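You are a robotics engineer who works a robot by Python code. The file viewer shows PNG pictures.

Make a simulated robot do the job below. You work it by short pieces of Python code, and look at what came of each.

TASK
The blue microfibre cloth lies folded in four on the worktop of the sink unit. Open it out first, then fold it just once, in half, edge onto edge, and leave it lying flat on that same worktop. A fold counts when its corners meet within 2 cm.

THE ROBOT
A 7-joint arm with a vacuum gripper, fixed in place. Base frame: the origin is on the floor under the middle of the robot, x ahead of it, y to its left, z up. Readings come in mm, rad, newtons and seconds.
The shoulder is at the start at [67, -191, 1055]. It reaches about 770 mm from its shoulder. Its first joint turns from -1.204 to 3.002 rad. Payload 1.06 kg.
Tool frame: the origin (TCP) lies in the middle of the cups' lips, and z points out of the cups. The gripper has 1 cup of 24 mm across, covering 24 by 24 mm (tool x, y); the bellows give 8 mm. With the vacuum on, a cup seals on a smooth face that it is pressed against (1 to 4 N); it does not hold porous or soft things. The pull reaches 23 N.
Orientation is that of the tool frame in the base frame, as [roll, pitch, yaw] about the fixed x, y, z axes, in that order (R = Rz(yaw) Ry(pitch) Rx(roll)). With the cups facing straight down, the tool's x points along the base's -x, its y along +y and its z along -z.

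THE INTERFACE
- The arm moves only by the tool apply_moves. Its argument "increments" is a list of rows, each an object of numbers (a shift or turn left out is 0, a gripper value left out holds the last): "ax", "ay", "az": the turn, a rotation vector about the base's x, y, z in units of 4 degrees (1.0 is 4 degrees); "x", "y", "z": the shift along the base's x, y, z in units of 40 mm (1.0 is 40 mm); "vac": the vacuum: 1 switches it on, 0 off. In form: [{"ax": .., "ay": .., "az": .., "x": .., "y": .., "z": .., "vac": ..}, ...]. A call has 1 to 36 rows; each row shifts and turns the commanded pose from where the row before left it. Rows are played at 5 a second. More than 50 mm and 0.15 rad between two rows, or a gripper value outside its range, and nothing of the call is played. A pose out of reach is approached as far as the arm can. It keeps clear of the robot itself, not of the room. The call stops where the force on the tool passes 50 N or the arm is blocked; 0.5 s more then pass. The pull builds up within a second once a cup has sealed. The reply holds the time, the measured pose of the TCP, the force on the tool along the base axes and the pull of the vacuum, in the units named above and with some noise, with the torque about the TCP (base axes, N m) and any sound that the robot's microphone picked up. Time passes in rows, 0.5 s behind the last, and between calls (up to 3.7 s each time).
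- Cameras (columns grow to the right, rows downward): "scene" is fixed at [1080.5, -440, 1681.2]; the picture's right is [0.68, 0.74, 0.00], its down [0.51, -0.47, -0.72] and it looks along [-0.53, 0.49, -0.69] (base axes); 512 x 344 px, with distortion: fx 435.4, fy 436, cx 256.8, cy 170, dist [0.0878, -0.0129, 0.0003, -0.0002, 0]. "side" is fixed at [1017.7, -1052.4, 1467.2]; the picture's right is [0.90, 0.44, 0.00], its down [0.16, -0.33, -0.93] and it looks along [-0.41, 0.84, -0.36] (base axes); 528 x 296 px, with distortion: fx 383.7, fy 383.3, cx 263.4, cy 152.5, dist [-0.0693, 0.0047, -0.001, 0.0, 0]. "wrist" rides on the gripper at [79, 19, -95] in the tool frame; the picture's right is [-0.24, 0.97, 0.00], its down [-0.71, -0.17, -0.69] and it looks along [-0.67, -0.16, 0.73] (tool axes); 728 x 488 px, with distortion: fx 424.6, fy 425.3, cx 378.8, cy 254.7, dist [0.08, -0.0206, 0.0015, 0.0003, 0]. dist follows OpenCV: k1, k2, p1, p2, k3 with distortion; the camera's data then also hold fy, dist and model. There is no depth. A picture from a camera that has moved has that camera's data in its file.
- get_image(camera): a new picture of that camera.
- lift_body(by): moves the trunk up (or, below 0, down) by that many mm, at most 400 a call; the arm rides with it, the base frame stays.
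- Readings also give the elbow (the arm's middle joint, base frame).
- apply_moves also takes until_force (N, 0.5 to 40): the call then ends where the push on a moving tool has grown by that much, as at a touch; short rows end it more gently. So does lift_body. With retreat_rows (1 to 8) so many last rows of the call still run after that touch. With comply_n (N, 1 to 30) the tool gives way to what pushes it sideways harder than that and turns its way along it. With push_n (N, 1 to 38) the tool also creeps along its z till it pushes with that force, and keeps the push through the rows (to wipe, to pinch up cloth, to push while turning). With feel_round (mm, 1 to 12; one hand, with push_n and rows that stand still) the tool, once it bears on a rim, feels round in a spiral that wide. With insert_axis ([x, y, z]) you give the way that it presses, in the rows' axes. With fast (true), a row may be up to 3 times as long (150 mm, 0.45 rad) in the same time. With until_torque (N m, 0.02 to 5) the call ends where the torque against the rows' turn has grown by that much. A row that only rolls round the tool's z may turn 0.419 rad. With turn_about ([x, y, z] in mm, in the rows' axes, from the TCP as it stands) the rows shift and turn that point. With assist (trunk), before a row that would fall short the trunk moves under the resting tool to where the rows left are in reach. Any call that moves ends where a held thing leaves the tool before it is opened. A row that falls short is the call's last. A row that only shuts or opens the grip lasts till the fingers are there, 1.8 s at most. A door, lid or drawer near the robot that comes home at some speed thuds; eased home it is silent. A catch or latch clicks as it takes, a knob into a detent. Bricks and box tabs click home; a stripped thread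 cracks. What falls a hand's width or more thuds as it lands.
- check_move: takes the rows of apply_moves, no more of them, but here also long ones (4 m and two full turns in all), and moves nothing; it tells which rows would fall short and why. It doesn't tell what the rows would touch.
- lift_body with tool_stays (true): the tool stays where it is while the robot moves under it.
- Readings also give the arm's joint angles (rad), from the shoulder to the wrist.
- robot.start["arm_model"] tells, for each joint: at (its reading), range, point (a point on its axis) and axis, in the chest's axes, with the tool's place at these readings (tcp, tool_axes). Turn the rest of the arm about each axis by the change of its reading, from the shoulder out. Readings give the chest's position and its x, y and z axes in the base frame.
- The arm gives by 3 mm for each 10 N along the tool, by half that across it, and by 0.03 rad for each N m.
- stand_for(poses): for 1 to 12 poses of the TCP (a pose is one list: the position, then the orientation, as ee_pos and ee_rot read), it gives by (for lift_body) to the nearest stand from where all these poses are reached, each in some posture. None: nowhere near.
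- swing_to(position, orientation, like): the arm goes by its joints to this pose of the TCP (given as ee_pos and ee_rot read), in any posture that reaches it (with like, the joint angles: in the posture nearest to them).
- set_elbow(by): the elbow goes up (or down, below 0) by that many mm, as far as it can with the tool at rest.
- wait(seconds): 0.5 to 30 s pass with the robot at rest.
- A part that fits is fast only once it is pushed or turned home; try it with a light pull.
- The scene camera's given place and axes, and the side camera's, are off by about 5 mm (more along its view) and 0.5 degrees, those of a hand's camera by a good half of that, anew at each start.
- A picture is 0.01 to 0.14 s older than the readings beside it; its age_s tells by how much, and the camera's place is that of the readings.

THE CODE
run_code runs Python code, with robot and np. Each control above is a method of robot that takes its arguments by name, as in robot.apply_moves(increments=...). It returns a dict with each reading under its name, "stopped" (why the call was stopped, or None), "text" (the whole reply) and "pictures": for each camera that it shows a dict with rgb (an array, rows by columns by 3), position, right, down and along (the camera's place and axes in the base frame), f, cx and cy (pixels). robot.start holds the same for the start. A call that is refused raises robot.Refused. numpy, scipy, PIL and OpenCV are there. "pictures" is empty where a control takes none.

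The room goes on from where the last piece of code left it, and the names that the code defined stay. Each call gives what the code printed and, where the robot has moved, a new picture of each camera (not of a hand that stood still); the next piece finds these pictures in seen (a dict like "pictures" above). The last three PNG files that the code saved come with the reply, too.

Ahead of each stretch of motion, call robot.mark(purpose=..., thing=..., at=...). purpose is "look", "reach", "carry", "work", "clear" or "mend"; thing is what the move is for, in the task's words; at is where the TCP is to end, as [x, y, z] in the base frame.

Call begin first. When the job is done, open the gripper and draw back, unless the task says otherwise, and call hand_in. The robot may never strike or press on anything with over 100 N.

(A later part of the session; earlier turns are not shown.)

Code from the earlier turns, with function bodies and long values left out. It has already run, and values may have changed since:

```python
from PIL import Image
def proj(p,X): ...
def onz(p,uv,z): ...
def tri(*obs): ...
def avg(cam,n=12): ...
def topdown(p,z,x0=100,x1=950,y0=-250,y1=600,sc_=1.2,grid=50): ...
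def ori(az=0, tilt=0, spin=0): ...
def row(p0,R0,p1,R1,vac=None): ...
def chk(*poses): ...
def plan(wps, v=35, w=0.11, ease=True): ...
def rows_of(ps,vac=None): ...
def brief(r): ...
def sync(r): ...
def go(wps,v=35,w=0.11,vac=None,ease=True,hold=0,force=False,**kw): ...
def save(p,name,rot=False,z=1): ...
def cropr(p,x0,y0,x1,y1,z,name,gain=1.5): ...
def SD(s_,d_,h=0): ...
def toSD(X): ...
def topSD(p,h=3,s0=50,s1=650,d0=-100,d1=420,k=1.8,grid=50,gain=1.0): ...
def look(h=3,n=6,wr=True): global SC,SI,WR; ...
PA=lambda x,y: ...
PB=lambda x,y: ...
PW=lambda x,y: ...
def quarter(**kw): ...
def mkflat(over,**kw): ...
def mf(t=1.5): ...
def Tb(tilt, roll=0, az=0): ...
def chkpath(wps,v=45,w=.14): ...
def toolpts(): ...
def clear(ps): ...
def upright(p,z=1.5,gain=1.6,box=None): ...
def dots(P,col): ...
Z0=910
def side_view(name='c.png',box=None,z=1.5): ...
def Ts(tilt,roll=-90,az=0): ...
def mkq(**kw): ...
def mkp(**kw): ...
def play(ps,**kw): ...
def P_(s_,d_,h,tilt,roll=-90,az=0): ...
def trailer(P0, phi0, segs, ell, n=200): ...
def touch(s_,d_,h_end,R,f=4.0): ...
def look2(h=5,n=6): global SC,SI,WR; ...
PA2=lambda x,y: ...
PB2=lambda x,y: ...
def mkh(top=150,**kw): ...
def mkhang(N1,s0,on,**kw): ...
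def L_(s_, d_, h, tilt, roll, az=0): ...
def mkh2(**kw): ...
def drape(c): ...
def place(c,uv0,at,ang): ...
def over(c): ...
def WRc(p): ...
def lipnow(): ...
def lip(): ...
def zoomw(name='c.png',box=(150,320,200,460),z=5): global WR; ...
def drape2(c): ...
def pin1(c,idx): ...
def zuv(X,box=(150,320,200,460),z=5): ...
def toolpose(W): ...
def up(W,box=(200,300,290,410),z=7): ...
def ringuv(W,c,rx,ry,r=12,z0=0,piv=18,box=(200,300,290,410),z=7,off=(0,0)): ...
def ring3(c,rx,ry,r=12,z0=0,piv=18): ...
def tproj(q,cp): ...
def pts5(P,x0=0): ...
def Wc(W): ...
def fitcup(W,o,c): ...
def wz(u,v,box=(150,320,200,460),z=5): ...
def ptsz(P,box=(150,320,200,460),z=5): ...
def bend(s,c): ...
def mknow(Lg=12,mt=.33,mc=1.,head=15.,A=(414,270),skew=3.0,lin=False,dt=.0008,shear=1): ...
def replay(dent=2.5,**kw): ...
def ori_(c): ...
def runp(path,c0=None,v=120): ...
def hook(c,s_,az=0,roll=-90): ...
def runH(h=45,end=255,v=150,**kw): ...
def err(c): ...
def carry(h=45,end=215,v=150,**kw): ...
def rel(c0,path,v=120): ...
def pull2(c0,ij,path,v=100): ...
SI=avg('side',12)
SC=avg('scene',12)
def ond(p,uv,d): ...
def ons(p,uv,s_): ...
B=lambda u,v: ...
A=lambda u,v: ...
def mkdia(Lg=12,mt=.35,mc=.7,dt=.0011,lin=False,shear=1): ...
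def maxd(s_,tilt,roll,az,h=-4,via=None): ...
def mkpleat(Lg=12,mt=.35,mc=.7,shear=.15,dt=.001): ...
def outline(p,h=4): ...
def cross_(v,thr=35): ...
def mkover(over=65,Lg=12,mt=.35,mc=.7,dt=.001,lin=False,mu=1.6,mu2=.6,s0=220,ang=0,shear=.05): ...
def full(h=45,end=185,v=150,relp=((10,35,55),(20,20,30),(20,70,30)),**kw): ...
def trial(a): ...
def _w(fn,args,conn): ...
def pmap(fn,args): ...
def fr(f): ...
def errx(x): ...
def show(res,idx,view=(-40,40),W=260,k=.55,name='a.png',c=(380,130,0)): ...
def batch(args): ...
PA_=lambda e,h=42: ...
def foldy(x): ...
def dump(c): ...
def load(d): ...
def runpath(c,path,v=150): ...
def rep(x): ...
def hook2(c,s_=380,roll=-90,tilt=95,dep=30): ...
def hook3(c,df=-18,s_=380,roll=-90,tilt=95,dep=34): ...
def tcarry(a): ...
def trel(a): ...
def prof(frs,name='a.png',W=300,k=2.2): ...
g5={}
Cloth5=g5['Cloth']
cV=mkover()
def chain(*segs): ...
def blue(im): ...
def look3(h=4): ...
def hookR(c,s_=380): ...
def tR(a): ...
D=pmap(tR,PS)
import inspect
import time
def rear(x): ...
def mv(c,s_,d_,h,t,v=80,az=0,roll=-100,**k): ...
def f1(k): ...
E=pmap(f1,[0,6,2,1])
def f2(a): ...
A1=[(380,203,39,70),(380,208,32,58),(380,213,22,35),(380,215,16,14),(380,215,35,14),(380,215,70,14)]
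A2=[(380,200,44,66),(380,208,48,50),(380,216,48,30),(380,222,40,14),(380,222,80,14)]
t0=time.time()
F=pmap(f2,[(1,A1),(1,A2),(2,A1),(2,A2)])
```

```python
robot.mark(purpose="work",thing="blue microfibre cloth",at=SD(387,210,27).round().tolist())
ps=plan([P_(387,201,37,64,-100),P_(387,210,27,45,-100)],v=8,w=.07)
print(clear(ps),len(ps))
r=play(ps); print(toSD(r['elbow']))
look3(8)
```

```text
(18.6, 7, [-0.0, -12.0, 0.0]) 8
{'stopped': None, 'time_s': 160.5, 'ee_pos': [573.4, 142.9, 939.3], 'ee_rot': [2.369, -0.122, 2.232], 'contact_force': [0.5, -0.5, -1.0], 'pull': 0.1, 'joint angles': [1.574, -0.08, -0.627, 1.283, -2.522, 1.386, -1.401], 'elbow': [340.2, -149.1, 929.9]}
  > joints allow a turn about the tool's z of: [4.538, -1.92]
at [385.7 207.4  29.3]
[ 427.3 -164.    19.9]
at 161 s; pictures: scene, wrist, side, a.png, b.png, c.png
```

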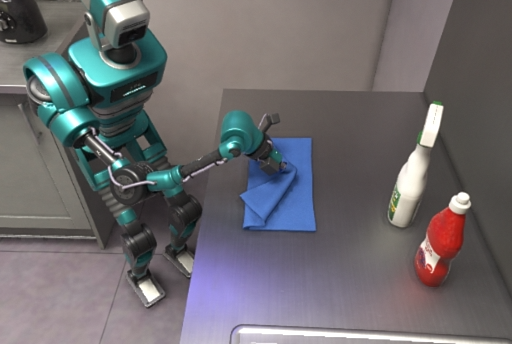

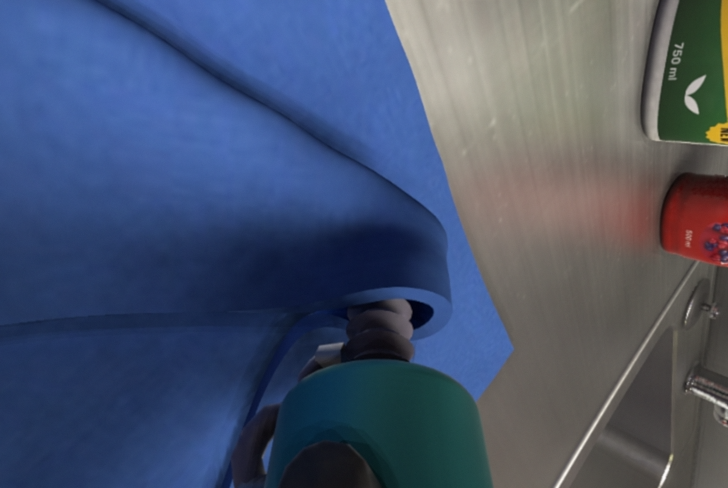

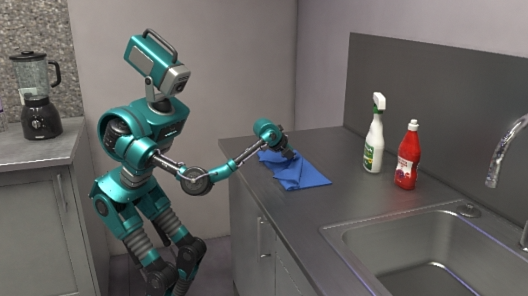

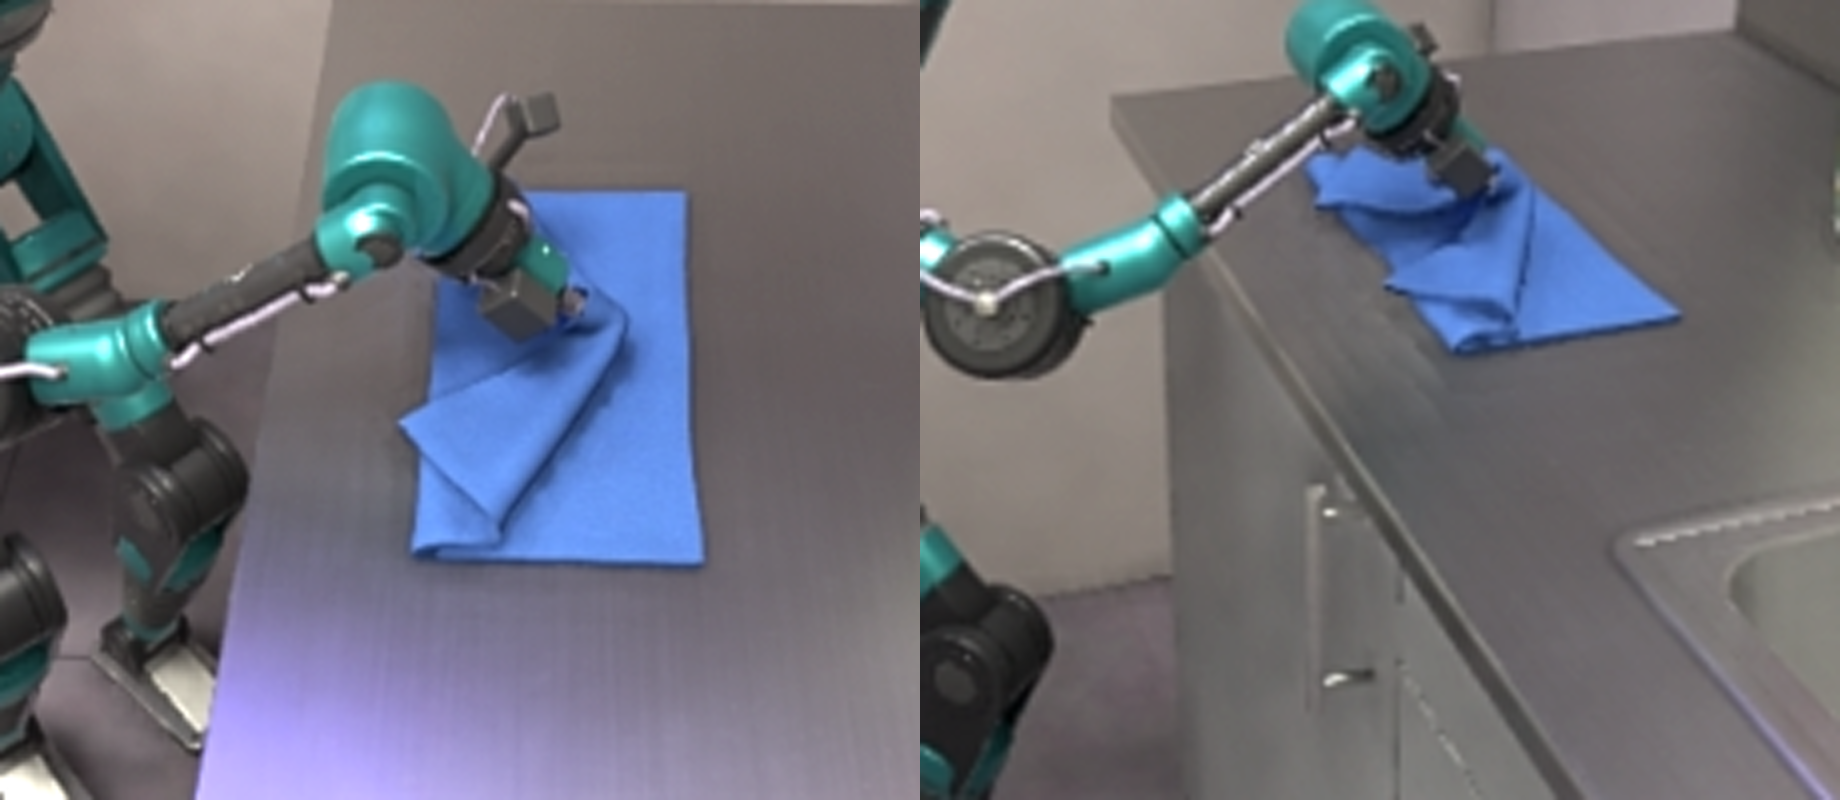

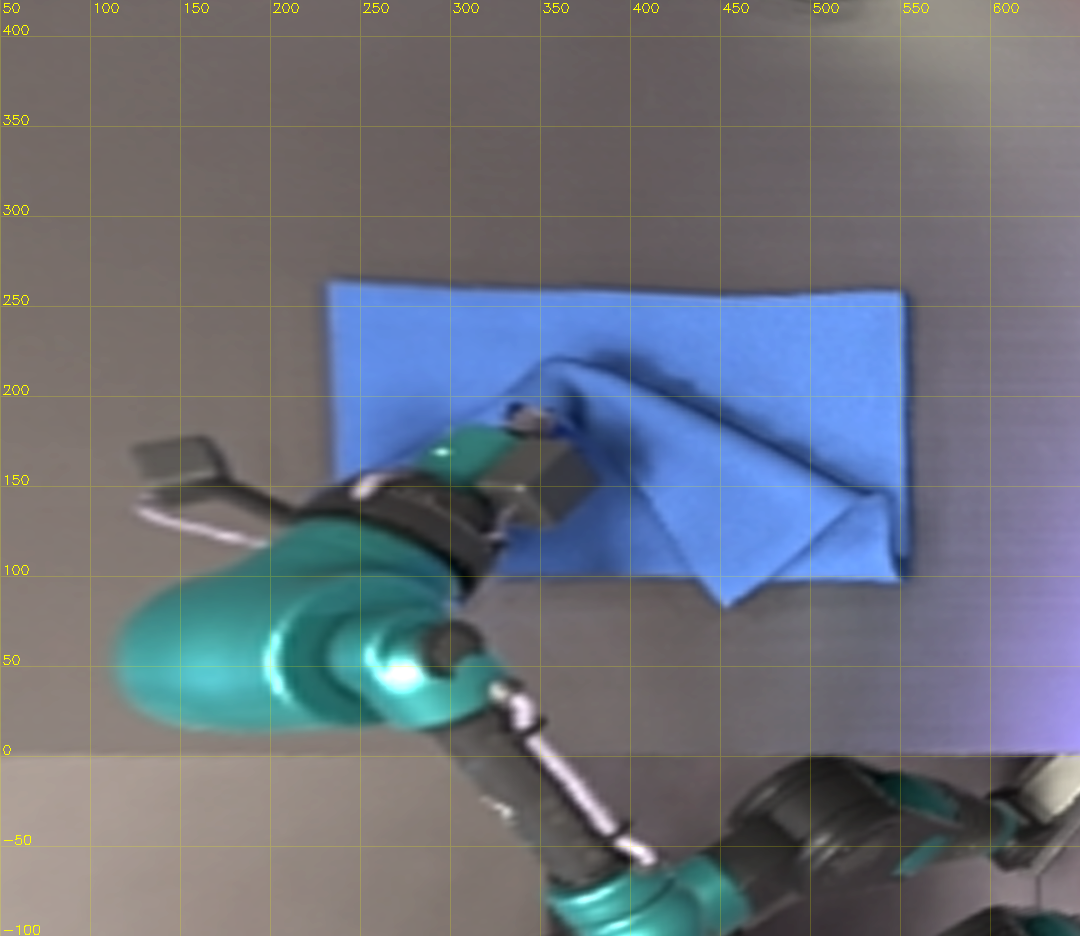

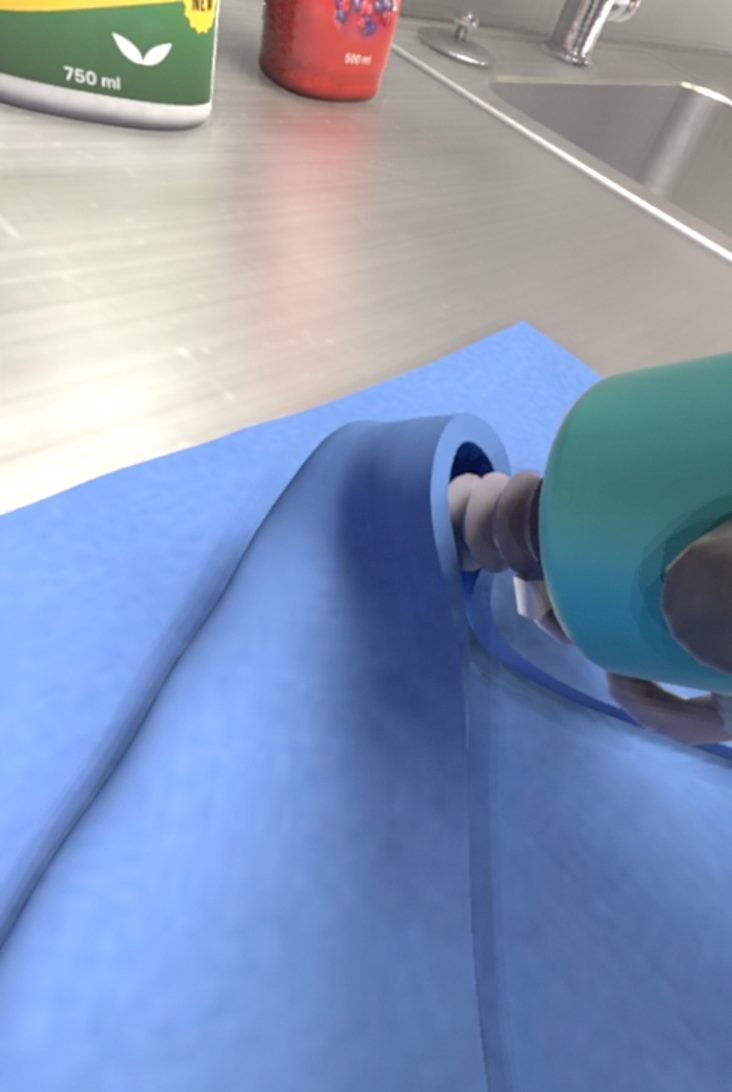

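```python
print({k:(getattr(v,'shape',v) if k!='frames' else len(v)) for k,v in E[1].items()})
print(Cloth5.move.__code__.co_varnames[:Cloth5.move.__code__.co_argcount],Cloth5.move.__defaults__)
print([k for k in g5.keys() if not k.startswith('__')][:40]); print(g5['CYL'])
cands=[k for k,v in list(globals().items()) if isinstance(v,str) and 'class Cloth' in v];print(cands)
for k in cands[-1:]: print(globals()[k])
# dog-ear tips
for nm,a,b in (('right tip',(399,424),(1385,289)),('right crease end',(501,533),(1516,322)),('right fold',(414,553),(1452,348))):
    X,e=tri((SC,PA2(*a)),(SI,PB2(*b)));print(nm,toSD(X),e)
print('left tip',[toSD(onz(SI,PB2(1316,206),Z0+h)) for h in (10,16,22)])
X,e=tri((SC,PA2(703,562)),(SI,PB2(1680,318)));print('far right',toSD(X),e)
X,e=tri((SC,PA2(687,191)),(SI,PB2(1502,150)));print('far left',toSD(X),e)
```

```text
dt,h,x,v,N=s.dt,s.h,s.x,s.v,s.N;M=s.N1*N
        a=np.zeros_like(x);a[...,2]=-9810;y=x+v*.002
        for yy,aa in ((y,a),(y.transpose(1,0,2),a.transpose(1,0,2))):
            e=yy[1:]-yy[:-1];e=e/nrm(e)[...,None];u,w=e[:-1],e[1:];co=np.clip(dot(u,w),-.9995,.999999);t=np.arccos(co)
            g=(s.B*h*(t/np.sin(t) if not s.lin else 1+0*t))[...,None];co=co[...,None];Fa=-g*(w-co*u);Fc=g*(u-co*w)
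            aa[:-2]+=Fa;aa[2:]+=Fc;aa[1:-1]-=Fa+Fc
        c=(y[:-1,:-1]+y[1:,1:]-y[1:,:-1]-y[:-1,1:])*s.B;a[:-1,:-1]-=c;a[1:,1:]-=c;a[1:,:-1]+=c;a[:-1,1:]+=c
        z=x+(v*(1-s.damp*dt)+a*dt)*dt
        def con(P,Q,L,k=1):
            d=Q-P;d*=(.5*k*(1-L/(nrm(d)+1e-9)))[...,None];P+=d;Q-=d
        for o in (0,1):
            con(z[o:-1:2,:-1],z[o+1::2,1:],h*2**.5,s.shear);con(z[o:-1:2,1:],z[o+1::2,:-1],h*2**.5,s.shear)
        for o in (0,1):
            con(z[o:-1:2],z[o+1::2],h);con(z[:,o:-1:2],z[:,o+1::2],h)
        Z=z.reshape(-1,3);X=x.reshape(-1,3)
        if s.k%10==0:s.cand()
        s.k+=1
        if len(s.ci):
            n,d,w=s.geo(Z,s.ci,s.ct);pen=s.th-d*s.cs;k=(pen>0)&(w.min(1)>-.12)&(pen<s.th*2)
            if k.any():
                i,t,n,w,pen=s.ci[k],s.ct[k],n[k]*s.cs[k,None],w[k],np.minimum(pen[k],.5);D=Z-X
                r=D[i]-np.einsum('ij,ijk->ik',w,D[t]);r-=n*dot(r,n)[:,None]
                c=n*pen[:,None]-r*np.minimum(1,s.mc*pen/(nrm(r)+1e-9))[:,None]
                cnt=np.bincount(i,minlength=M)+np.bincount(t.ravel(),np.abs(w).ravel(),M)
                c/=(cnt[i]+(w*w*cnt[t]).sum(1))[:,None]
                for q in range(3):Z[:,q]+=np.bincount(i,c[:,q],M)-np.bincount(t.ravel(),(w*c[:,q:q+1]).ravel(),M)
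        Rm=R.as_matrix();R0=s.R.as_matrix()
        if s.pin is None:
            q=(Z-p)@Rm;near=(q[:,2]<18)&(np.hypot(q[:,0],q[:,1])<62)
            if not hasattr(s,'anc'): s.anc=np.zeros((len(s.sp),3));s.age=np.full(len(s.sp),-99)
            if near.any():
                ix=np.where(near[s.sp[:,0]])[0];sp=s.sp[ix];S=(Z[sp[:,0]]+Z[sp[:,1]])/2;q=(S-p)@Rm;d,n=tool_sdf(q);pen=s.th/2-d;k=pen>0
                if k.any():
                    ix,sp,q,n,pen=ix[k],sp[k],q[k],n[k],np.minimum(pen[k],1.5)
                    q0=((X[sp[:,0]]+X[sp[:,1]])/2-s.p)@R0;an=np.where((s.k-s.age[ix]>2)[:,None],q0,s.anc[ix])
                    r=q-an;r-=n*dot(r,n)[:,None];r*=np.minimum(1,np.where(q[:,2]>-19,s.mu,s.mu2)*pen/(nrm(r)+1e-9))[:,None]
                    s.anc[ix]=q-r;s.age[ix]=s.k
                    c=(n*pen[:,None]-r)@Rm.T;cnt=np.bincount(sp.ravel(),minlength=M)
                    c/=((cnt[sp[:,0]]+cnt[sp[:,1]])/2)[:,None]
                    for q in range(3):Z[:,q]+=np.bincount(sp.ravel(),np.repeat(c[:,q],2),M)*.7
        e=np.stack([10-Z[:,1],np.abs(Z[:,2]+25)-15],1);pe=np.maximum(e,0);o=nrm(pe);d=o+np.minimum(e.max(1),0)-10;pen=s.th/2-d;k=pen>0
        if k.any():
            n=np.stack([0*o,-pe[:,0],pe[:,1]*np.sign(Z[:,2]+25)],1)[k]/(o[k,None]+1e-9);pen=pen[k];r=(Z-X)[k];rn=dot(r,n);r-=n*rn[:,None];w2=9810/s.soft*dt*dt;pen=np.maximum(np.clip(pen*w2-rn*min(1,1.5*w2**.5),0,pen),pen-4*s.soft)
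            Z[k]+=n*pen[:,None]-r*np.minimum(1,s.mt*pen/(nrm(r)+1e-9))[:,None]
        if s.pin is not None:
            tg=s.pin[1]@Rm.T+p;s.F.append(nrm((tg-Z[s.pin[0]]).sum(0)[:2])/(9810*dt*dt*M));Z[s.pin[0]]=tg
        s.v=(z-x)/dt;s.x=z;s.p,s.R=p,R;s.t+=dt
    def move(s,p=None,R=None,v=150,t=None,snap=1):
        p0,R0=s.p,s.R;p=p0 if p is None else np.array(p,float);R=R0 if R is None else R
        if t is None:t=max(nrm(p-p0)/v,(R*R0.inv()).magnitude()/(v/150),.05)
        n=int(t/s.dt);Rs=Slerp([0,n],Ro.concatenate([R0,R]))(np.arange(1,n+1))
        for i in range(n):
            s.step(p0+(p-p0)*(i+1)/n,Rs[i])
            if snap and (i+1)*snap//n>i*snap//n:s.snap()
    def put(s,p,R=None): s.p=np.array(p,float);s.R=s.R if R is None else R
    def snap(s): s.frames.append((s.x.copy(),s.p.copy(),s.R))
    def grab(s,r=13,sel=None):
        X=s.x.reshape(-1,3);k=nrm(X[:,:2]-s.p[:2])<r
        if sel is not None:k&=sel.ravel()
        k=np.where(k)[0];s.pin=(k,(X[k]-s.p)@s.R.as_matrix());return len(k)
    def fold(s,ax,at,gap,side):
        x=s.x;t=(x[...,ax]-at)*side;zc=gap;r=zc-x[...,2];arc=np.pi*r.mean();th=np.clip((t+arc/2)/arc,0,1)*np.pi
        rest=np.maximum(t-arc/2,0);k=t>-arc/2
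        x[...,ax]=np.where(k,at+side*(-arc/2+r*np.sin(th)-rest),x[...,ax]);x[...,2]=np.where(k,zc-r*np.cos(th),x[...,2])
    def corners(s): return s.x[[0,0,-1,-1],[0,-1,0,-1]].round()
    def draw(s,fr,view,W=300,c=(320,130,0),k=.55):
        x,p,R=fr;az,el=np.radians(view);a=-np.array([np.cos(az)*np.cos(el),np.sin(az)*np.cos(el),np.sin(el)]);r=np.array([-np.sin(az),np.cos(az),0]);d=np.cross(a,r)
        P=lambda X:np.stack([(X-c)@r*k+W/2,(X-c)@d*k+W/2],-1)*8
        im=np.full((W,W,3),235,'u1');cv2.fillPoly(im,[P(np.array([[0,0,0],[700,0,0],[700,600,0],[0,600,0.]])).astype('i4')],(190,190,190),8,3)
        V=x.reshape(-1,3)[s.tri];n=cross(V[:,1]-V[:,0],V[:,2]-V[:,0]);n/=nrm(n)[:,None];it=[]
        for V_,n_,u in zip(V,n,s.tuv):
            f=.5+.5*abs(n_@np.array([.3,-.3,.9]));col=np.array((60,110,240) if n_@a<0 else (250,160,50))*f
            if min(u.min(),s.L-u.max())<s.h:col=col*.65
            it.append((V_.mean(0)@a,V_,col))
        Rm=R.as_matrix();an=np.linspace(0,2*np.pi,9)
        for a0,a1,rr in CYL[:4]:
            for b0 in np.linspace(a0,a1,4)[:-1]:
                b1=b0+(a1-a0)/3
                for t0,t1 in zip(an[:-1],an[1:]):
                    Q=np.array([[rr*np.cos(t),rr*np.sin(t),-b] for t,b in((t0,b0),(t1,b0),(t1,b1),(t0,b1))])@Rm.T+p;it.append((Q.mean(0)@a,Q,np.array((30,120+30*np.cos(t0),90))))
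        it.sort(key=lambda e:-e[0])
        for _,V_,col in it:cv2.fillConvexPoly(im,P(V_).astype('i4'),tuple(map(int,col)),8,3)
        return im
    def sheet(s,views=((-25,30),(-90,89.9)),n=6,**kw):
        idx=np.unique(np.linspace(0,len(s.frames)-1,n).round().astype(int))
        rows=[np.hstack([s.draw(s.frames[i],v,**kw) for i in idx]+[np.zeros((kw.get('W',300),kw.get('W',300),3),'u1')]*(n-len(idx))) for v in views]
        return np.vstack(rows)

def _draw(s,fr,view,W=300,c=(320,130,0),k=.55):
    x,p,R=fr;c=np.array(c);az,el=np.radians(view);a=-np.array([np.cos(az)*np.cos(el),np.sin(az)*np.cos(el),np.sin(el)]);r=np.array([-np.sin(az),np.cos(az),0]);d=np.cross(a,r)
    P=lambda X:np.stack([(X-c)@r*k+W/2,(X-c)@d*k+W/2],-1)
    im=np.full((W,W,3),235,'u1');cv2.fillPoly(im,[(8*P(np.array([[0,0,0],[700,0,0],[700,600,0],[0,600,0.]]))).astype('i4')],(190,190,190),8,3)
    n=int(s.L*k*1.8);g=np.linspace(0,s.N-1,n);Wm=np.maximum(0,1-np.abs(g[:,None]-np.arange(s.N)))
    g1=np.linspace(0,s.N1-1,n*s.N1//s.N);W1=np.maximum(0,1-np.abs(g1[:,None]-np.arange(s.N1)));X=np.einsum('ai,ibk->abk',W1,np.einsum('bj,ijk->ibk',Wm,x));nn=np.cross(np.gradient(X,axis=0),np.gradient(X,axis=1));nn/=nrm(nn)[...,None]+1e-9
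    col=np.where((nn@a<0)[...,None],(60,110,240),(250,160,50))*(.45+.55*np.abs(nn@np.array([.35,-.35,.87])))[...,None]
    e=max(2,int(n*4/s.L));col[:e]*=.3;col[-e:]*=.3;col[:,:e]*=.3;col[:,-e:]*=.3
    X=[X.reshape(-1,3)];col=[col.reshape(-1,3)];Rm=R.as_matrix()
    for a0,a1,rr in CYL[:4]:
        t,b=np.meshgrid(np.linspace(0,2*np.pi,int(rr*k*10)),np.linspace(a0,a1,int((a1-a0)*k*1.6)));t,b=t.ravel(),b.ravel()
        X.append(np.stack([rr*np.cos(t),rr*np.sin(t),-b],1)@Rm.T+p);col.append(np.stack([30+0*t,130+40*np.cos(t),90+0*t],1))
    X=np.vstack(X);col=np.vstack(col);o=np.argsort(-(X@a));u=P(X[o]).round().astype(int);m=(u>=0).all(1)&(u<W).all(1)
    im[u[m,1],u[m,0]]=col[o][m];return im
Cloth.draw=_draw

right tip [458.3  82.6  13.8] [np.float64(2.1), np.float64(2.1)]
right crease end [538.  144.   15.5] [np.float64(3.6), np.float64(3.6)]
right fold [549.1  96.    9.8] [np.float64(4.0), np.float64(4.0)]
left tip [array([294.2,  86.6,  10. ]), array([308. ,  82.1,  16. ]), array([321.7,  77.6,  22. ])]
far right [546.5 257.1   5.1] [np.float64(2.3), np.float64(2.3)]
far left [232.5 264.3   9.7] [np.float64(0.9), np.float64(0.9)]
at 161 s; pictures: none, as the robot has not moved
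```

```python
def f3(a):
    Lg,mu=a
    c=load(E[1]);c.B*= (Lg/12)**3;c.mu=mu
    x=c.x;x[:8]=x[:8:-1];x[:8,:,0]=760-x[:8,:,0];x[8,:,0]=380;c.v*=0;c.damp=10;c.move(t=.3,snap=0);c.damp=2
    mv(c,380,200,37,64,snap=0);mv(c,380,208,28,45,snap=0);c.move(t=.3);return dump(c)
G=pmap(f3,[(12,1.6),(10,1.6),(14,1.6),(12,1.1)])
for d_ in G: print(rep(d_['x']),rear(d_['x']),d_['x'][[0,16],0].round())
Image.fromarray(np.hstack([cV.draw(fr(d_['frames'][-1]),(-10,45),W=450,c=(380,170,0),k=1.1) for d_ in G])).save('a.png')
```

```text
('fold', [160.0, 159.0, 160.0, 160.0, 159.0], np.float64(159.5), 'far', [258.0, 260.0, 258.0], ([[16, -95], [-5, -54], [-69, -157]], 61)) [160, 160, 160, 160, 160] [[236. 163.  10.]
 [471. 101.   6.]]
('fold', [160.0, 160.0, 160.0, 160.0, 160.0], np.float64(159.8), 'far', [258.0, 260.0, 258.0], ([[26, -116], [-4, -57], [-57, -149]], 59)) [160, 160, 160, 160, 160] [[246. 142.  10.]
 [483. 109.   8.]]
('fold', [161.0, 159.0, 160.0, 159.0, 159.0], np.float64(159.6), 'far', [258.0, 260.0, 258.0], ([[10, 0], [-14, -52], [-68, -155]], 54)) [157, 160, 160, 160, 160] [[230. 259.   6.]
 [472. 103.   8.]]
('fold', [160.0, 159.0, 160.0, 160.0, 159.0], np.float64(159.5), 'far', [258.0, 260.0, 258.0], ([[19, -103], [-4, -54], [-69, -157]], 62)) [160, 160, 160, 160, 160] [[238. 155.  10.]
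 [471. 100.   6.]]
at 161 s; pictures: a.png
```

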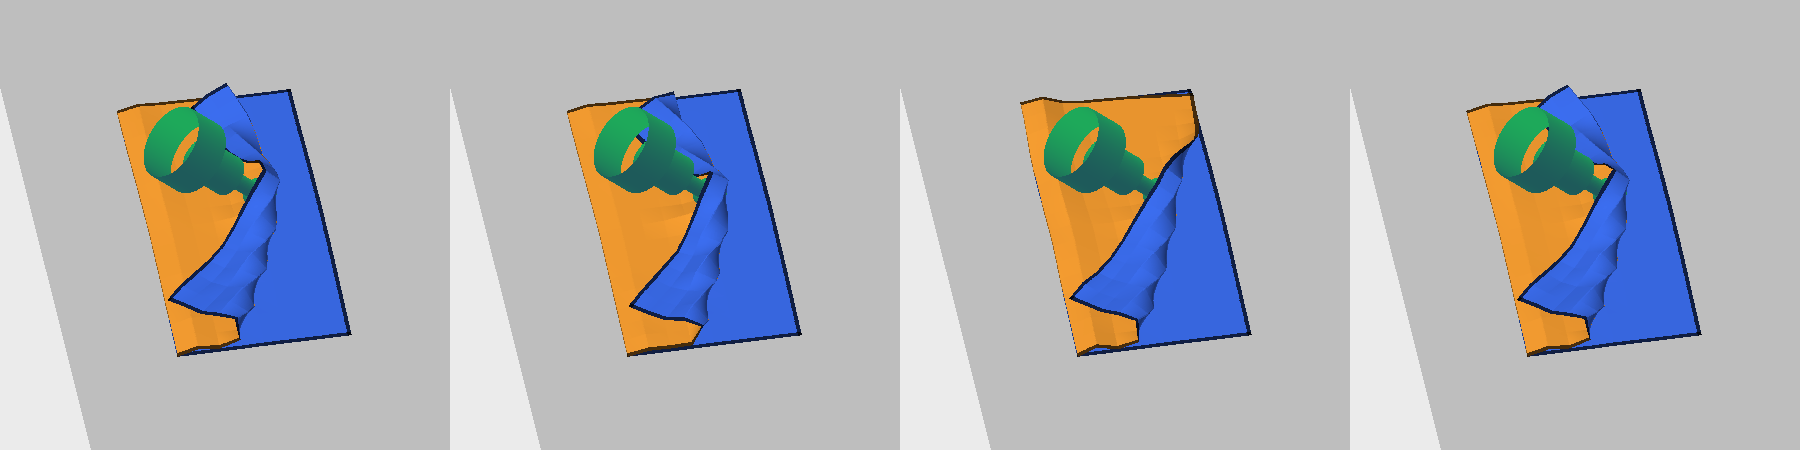

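```python
def f4(a):
    k,path=a;c=load(G[k]);c.snap()
    for q in path: mv(c,*q)
    c.move(t=.4);return dump(c)
V1=[(380,214,16,15),(380,214,35,15),(380,212,70,15),(380,200,110,15)]
V2=[(380,214,16,15),(380,208,25,15),(380,198,45,15),(380,185,80,20)]
V3=[(380,200,33,45),(380,190,42,45),(380,178,54,45),(380,150,80,45)]
V4=[(380,208,22,45),(380,196,22,45),(380,184,26,45),(380,160,60,45)]
t0=time.time();F=pmap(f4,[(0,V1),(0,V2),(0,V3),(0,V4)]);print(time.time()-t0)
for d_ in F: print(rep(d_['x']),rear(d_['x']),len(d_['frames']))
Image.fromarray(np.vstack([np.hstack([cV.draw(fr(d_['frames'][i]),(-40,40),W=300,c=(380,170,0),k=.7) for i in (0,1,2,3,4,-1)]) for d_ in F])).save('a.png')
```

```text
15.416377305984497
('fold', [181.0, 169.0, 162.0, 171.0, 178.0], np.float64(170.8), 'far', [259.0, 260.0, 259.0], ([[57, 33], [-3, 3], [-32, 33]], 43)) [137, 142, 155, 140, 140] 6
('fold', [161.0, 158.0, 157.0, 160.0, 160.0], np.float64(158.7), 'far', [259.0, 260.0, 258.0], ([[25, -1], [-11, -62], [-97, -152]], 101)) [157, 160, 160, 160, 160] 6
('fold', [160.0, 159.0, 155.0, 159.0, 160.0], np.float64(158.3), 'far', [258.0, 260.0, 258.0], ([[48, -157], [-2, -120], [-58, -165]], 104)) [160, 160, 160, 160, 160] 6
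('fold', [159.0, 159.0, 158.0, 159.0, 159.0], np.float64(159.0), 'far', [258.0, 260.0, 258.0], ([[16, -123], [-9, -104], [-58, -172]], 83)) [160, 160, 160, 160, 160] 6
at 161 s; pictures: a.png
```

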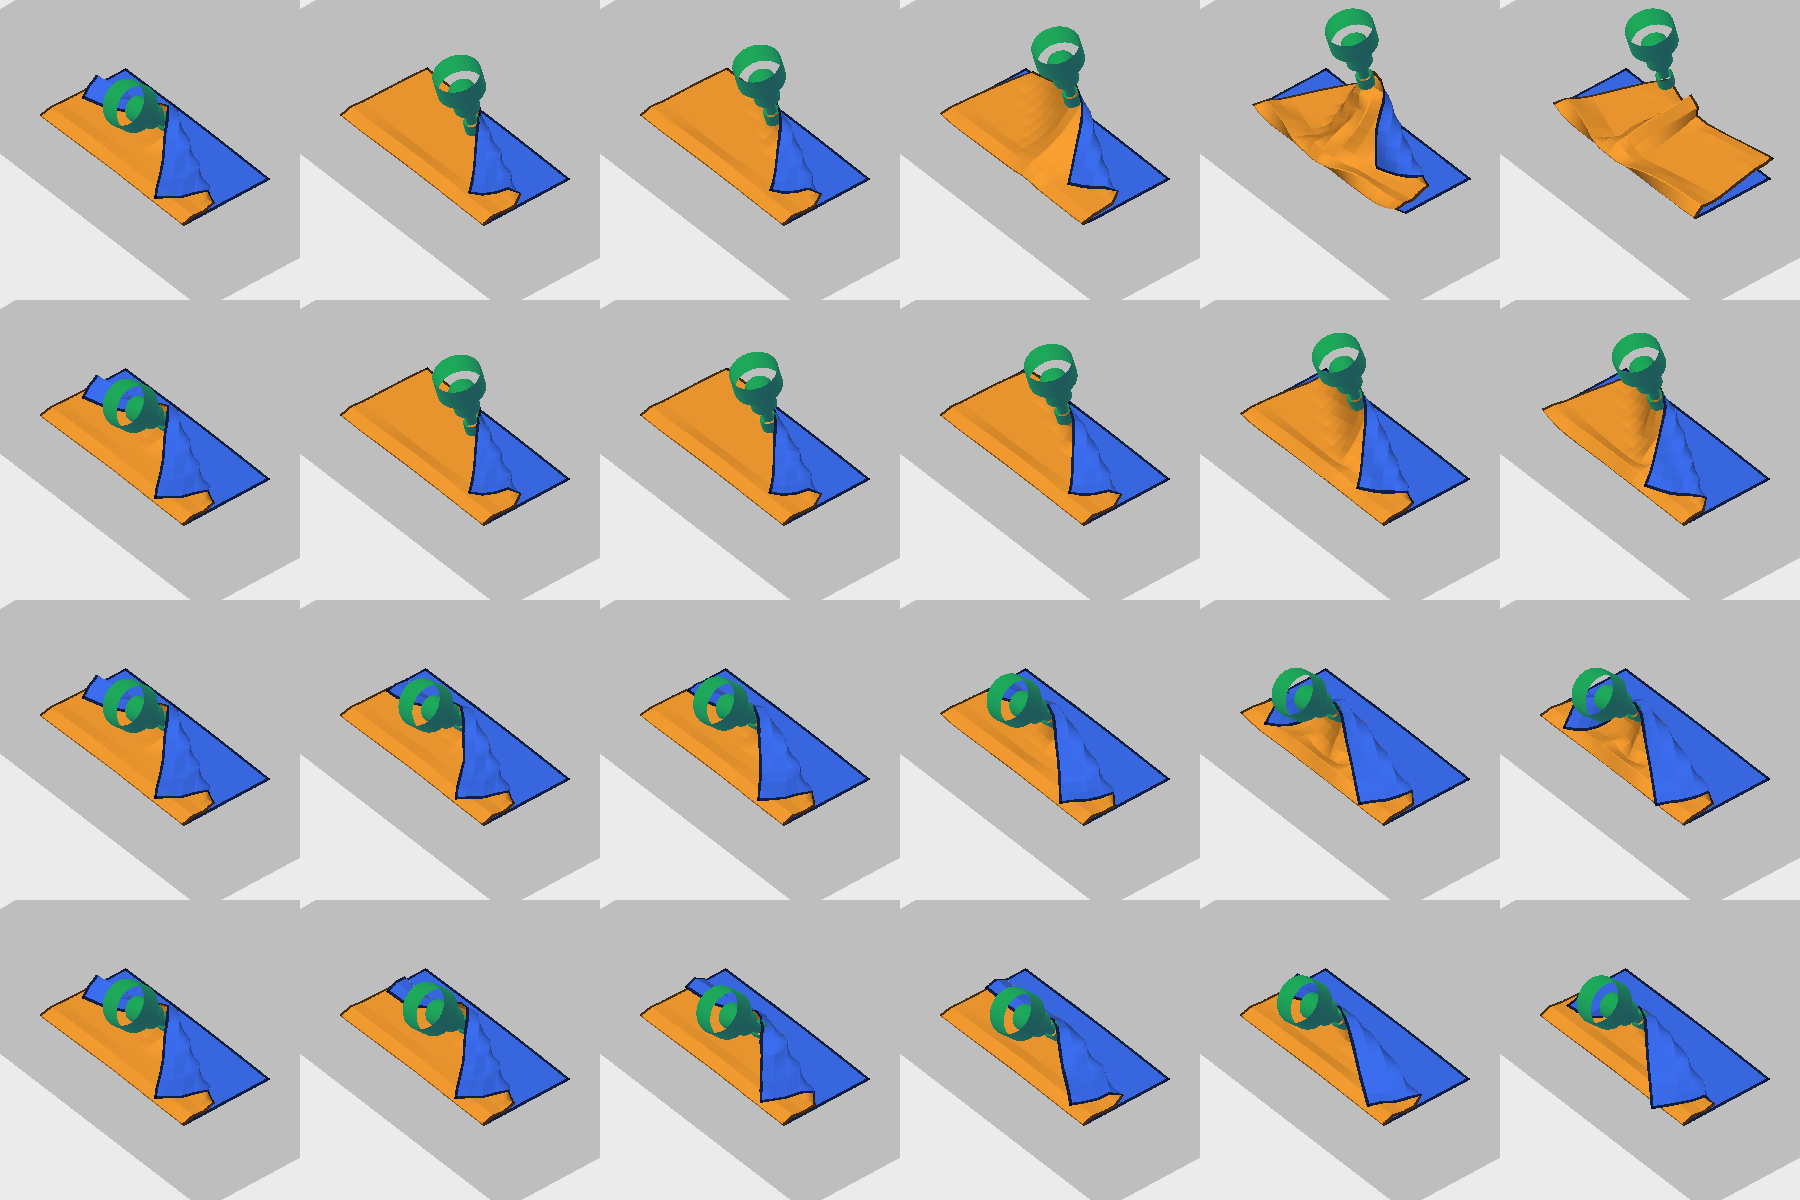

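```python
def f4(a):
    k,path=a;c=load(G[k]);c.snap()
    for q in path: mv(c,*q)
    c.move(t=.4);return dump(c)
V5=[(380,216,16,15),(380,200,15,5),(380,185,15,0),(380,165,15,0),(380,160,70,0)]
V6=[(380,216,16,15),(380,200,22,5),(380,185,24,0),(380,165,26,0),(380,160,70,0)]
V7=[(380,216,16,15),(380,200,30,5),(380,185,35,0),(380,165,38,0),(380,160,70,0)]
t0=time.time();F=pmap(f4,[(1,V5),(1,V6),(1,V7),(3,V5)]);print(time.time()-t0)
for d_ in F: print(rep(d_['x']),rear(d_['x']),len(d_['frames']))
Image.fromarray(np.vstack([np.hstack([cV.draw(fr(d_['frames'][i]),(-40,40),W=300,c=(380,170,0),k=.7) for i in (1,2,3,4,5,-1)]) for d_ in F])).save('a.png')
prof([d_['frames'][1:] for d_ in F],'b.png')
```

```text
25.295013666152954
('fold', [160.0, 159.0, 158.0, 160.0, 160.0], np.float64(159.2), 'far', [258.0, 260.0, 258.0], ([[35, -137], [-3, -89], [-52, -152]], 90)) [160, 160, 160, 160, 160] 7
('fold', [160.0, 159.0, 158.0, 160.0, 160.0], np.float64(159.3), 'far', [258.0, 260.0, 258.0], ([[35, -137], [-3, -89], [-52, -151]], 90)) [160, 160, 160, 160, 160] 7
('fold', [160.0, 159.0, 158.0, 160.0, 160.0], np.float64(159.3), 'far', [258.0, 260.0, 258.0], ([[35, -136], [-3, -89], [-52, -152]], 90)) [160, 160, 160, 160, 160] 7
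('fold', [159.0, 159.0, 159.0, 159.0, 159.0], np.float64(159.0), 'far', [259.0, 259.0, 258.0], ([[2, -2], [1, -3], [1, -3]], 11)) [160, 160, 160, 160, 160] 7
at 161 s; pictures: a.png, b.png
```

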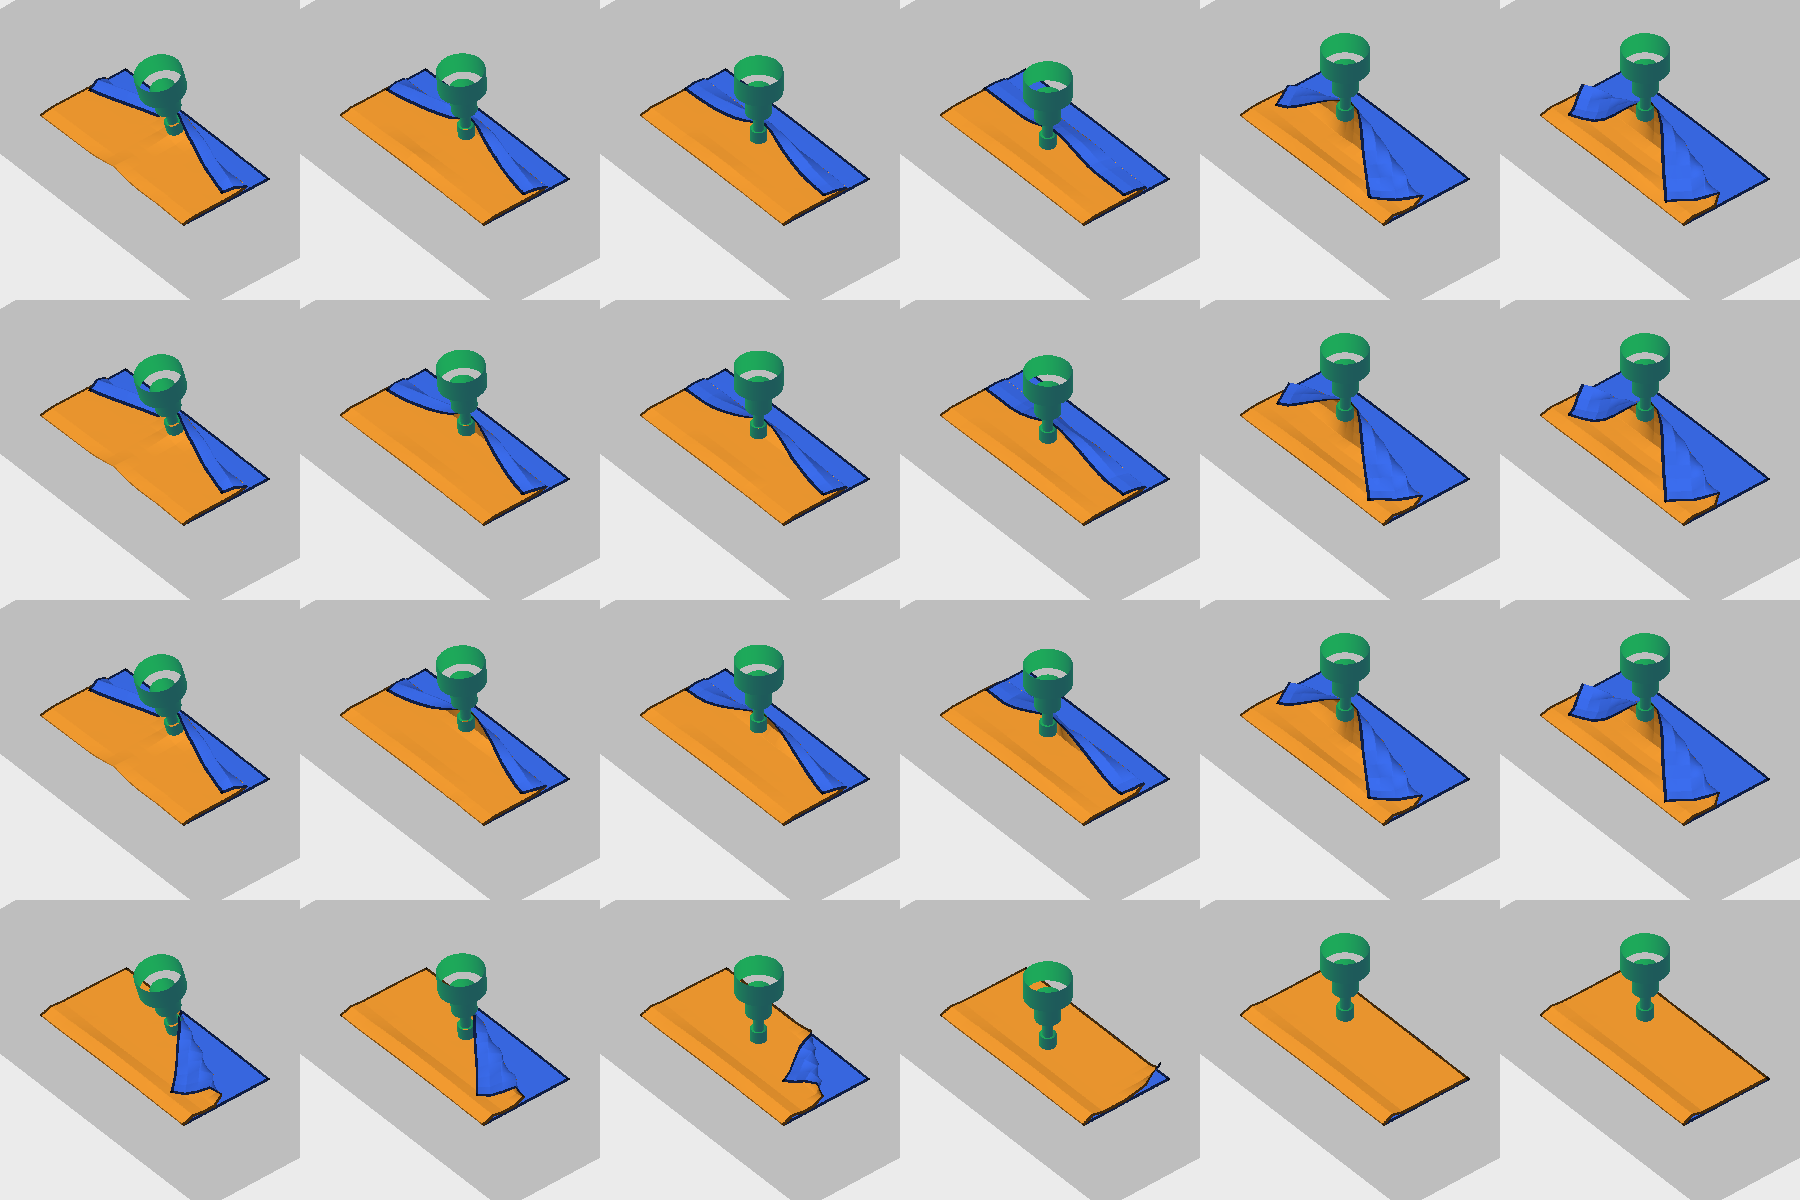

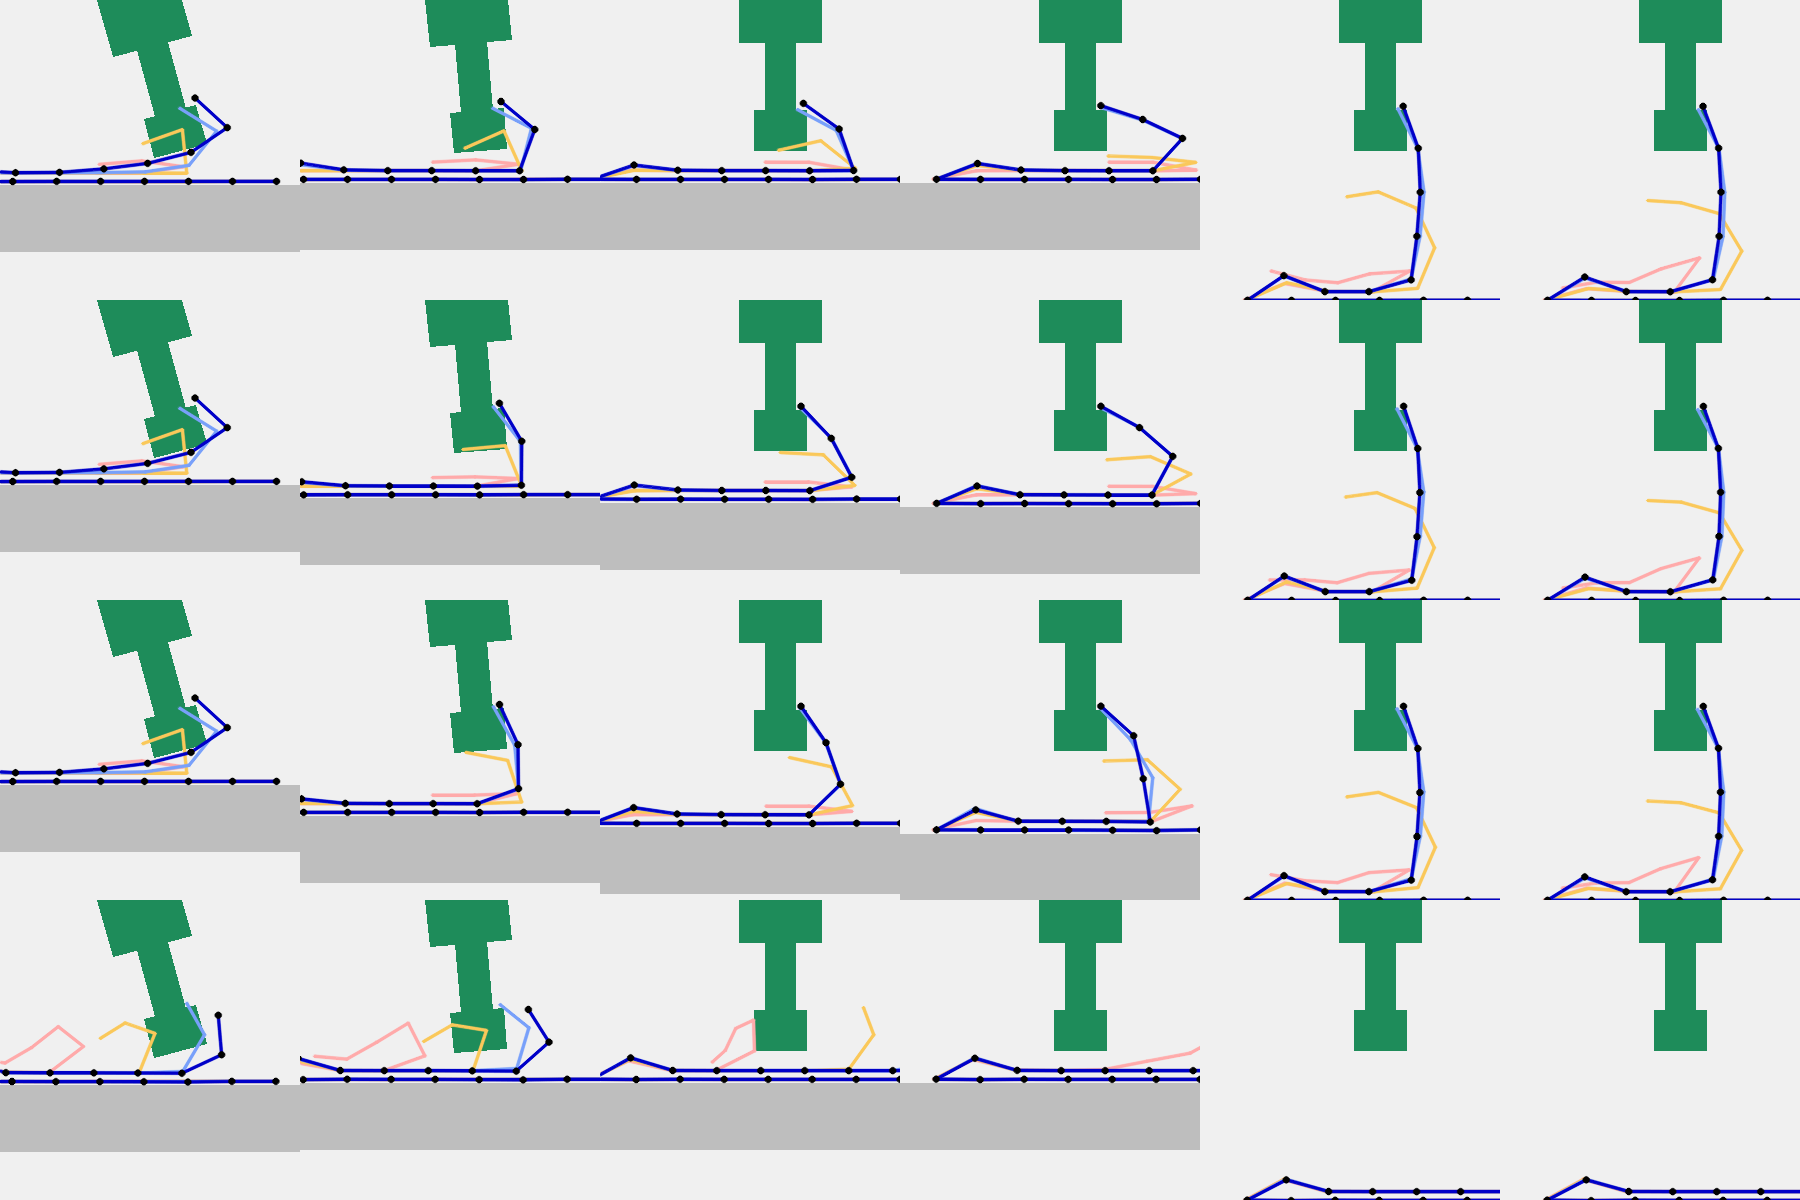

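```python
robot.mark(purpose="work",thing="blue microfibre cloth",at=SD(387,218,13).round().tolist())
ps=plan([P_(387,215,19,30,-100),P_(387,218,13,14,-100)],v=8,w=.07)
print(clear(ps),len(ps))
r=play(ps); print(toSD(r['elbow']),lip())
look3(8)
```

```text
(10.1, 8, [-0.0, -12.0, 0.0]) 9
{'stopped': None, 'time_s': 162.8, 'ee_pos': [578.5, 147.6, 924.3], 'ee_rot': [2.901, -0.036, 2.182], 'contact_force': [0.4, -0.3, -0.7], 'pull': 0.1, 'joint angles': [1.984, -0.339, -0.696, 0.431, -2.419, 1.576, -1.566], 'elbow': [346.6, -72.7, 1054.0]}
  > joints allow a turn about the tool's z of: [4.538, -1.396]
at [386.  214.3  14.3]
[ 377.8 -105.4  144. ] [385.2 202.7  11.4]
at 163 s; pictures: scene, wrist, side, a.png, b.png, c.png
```

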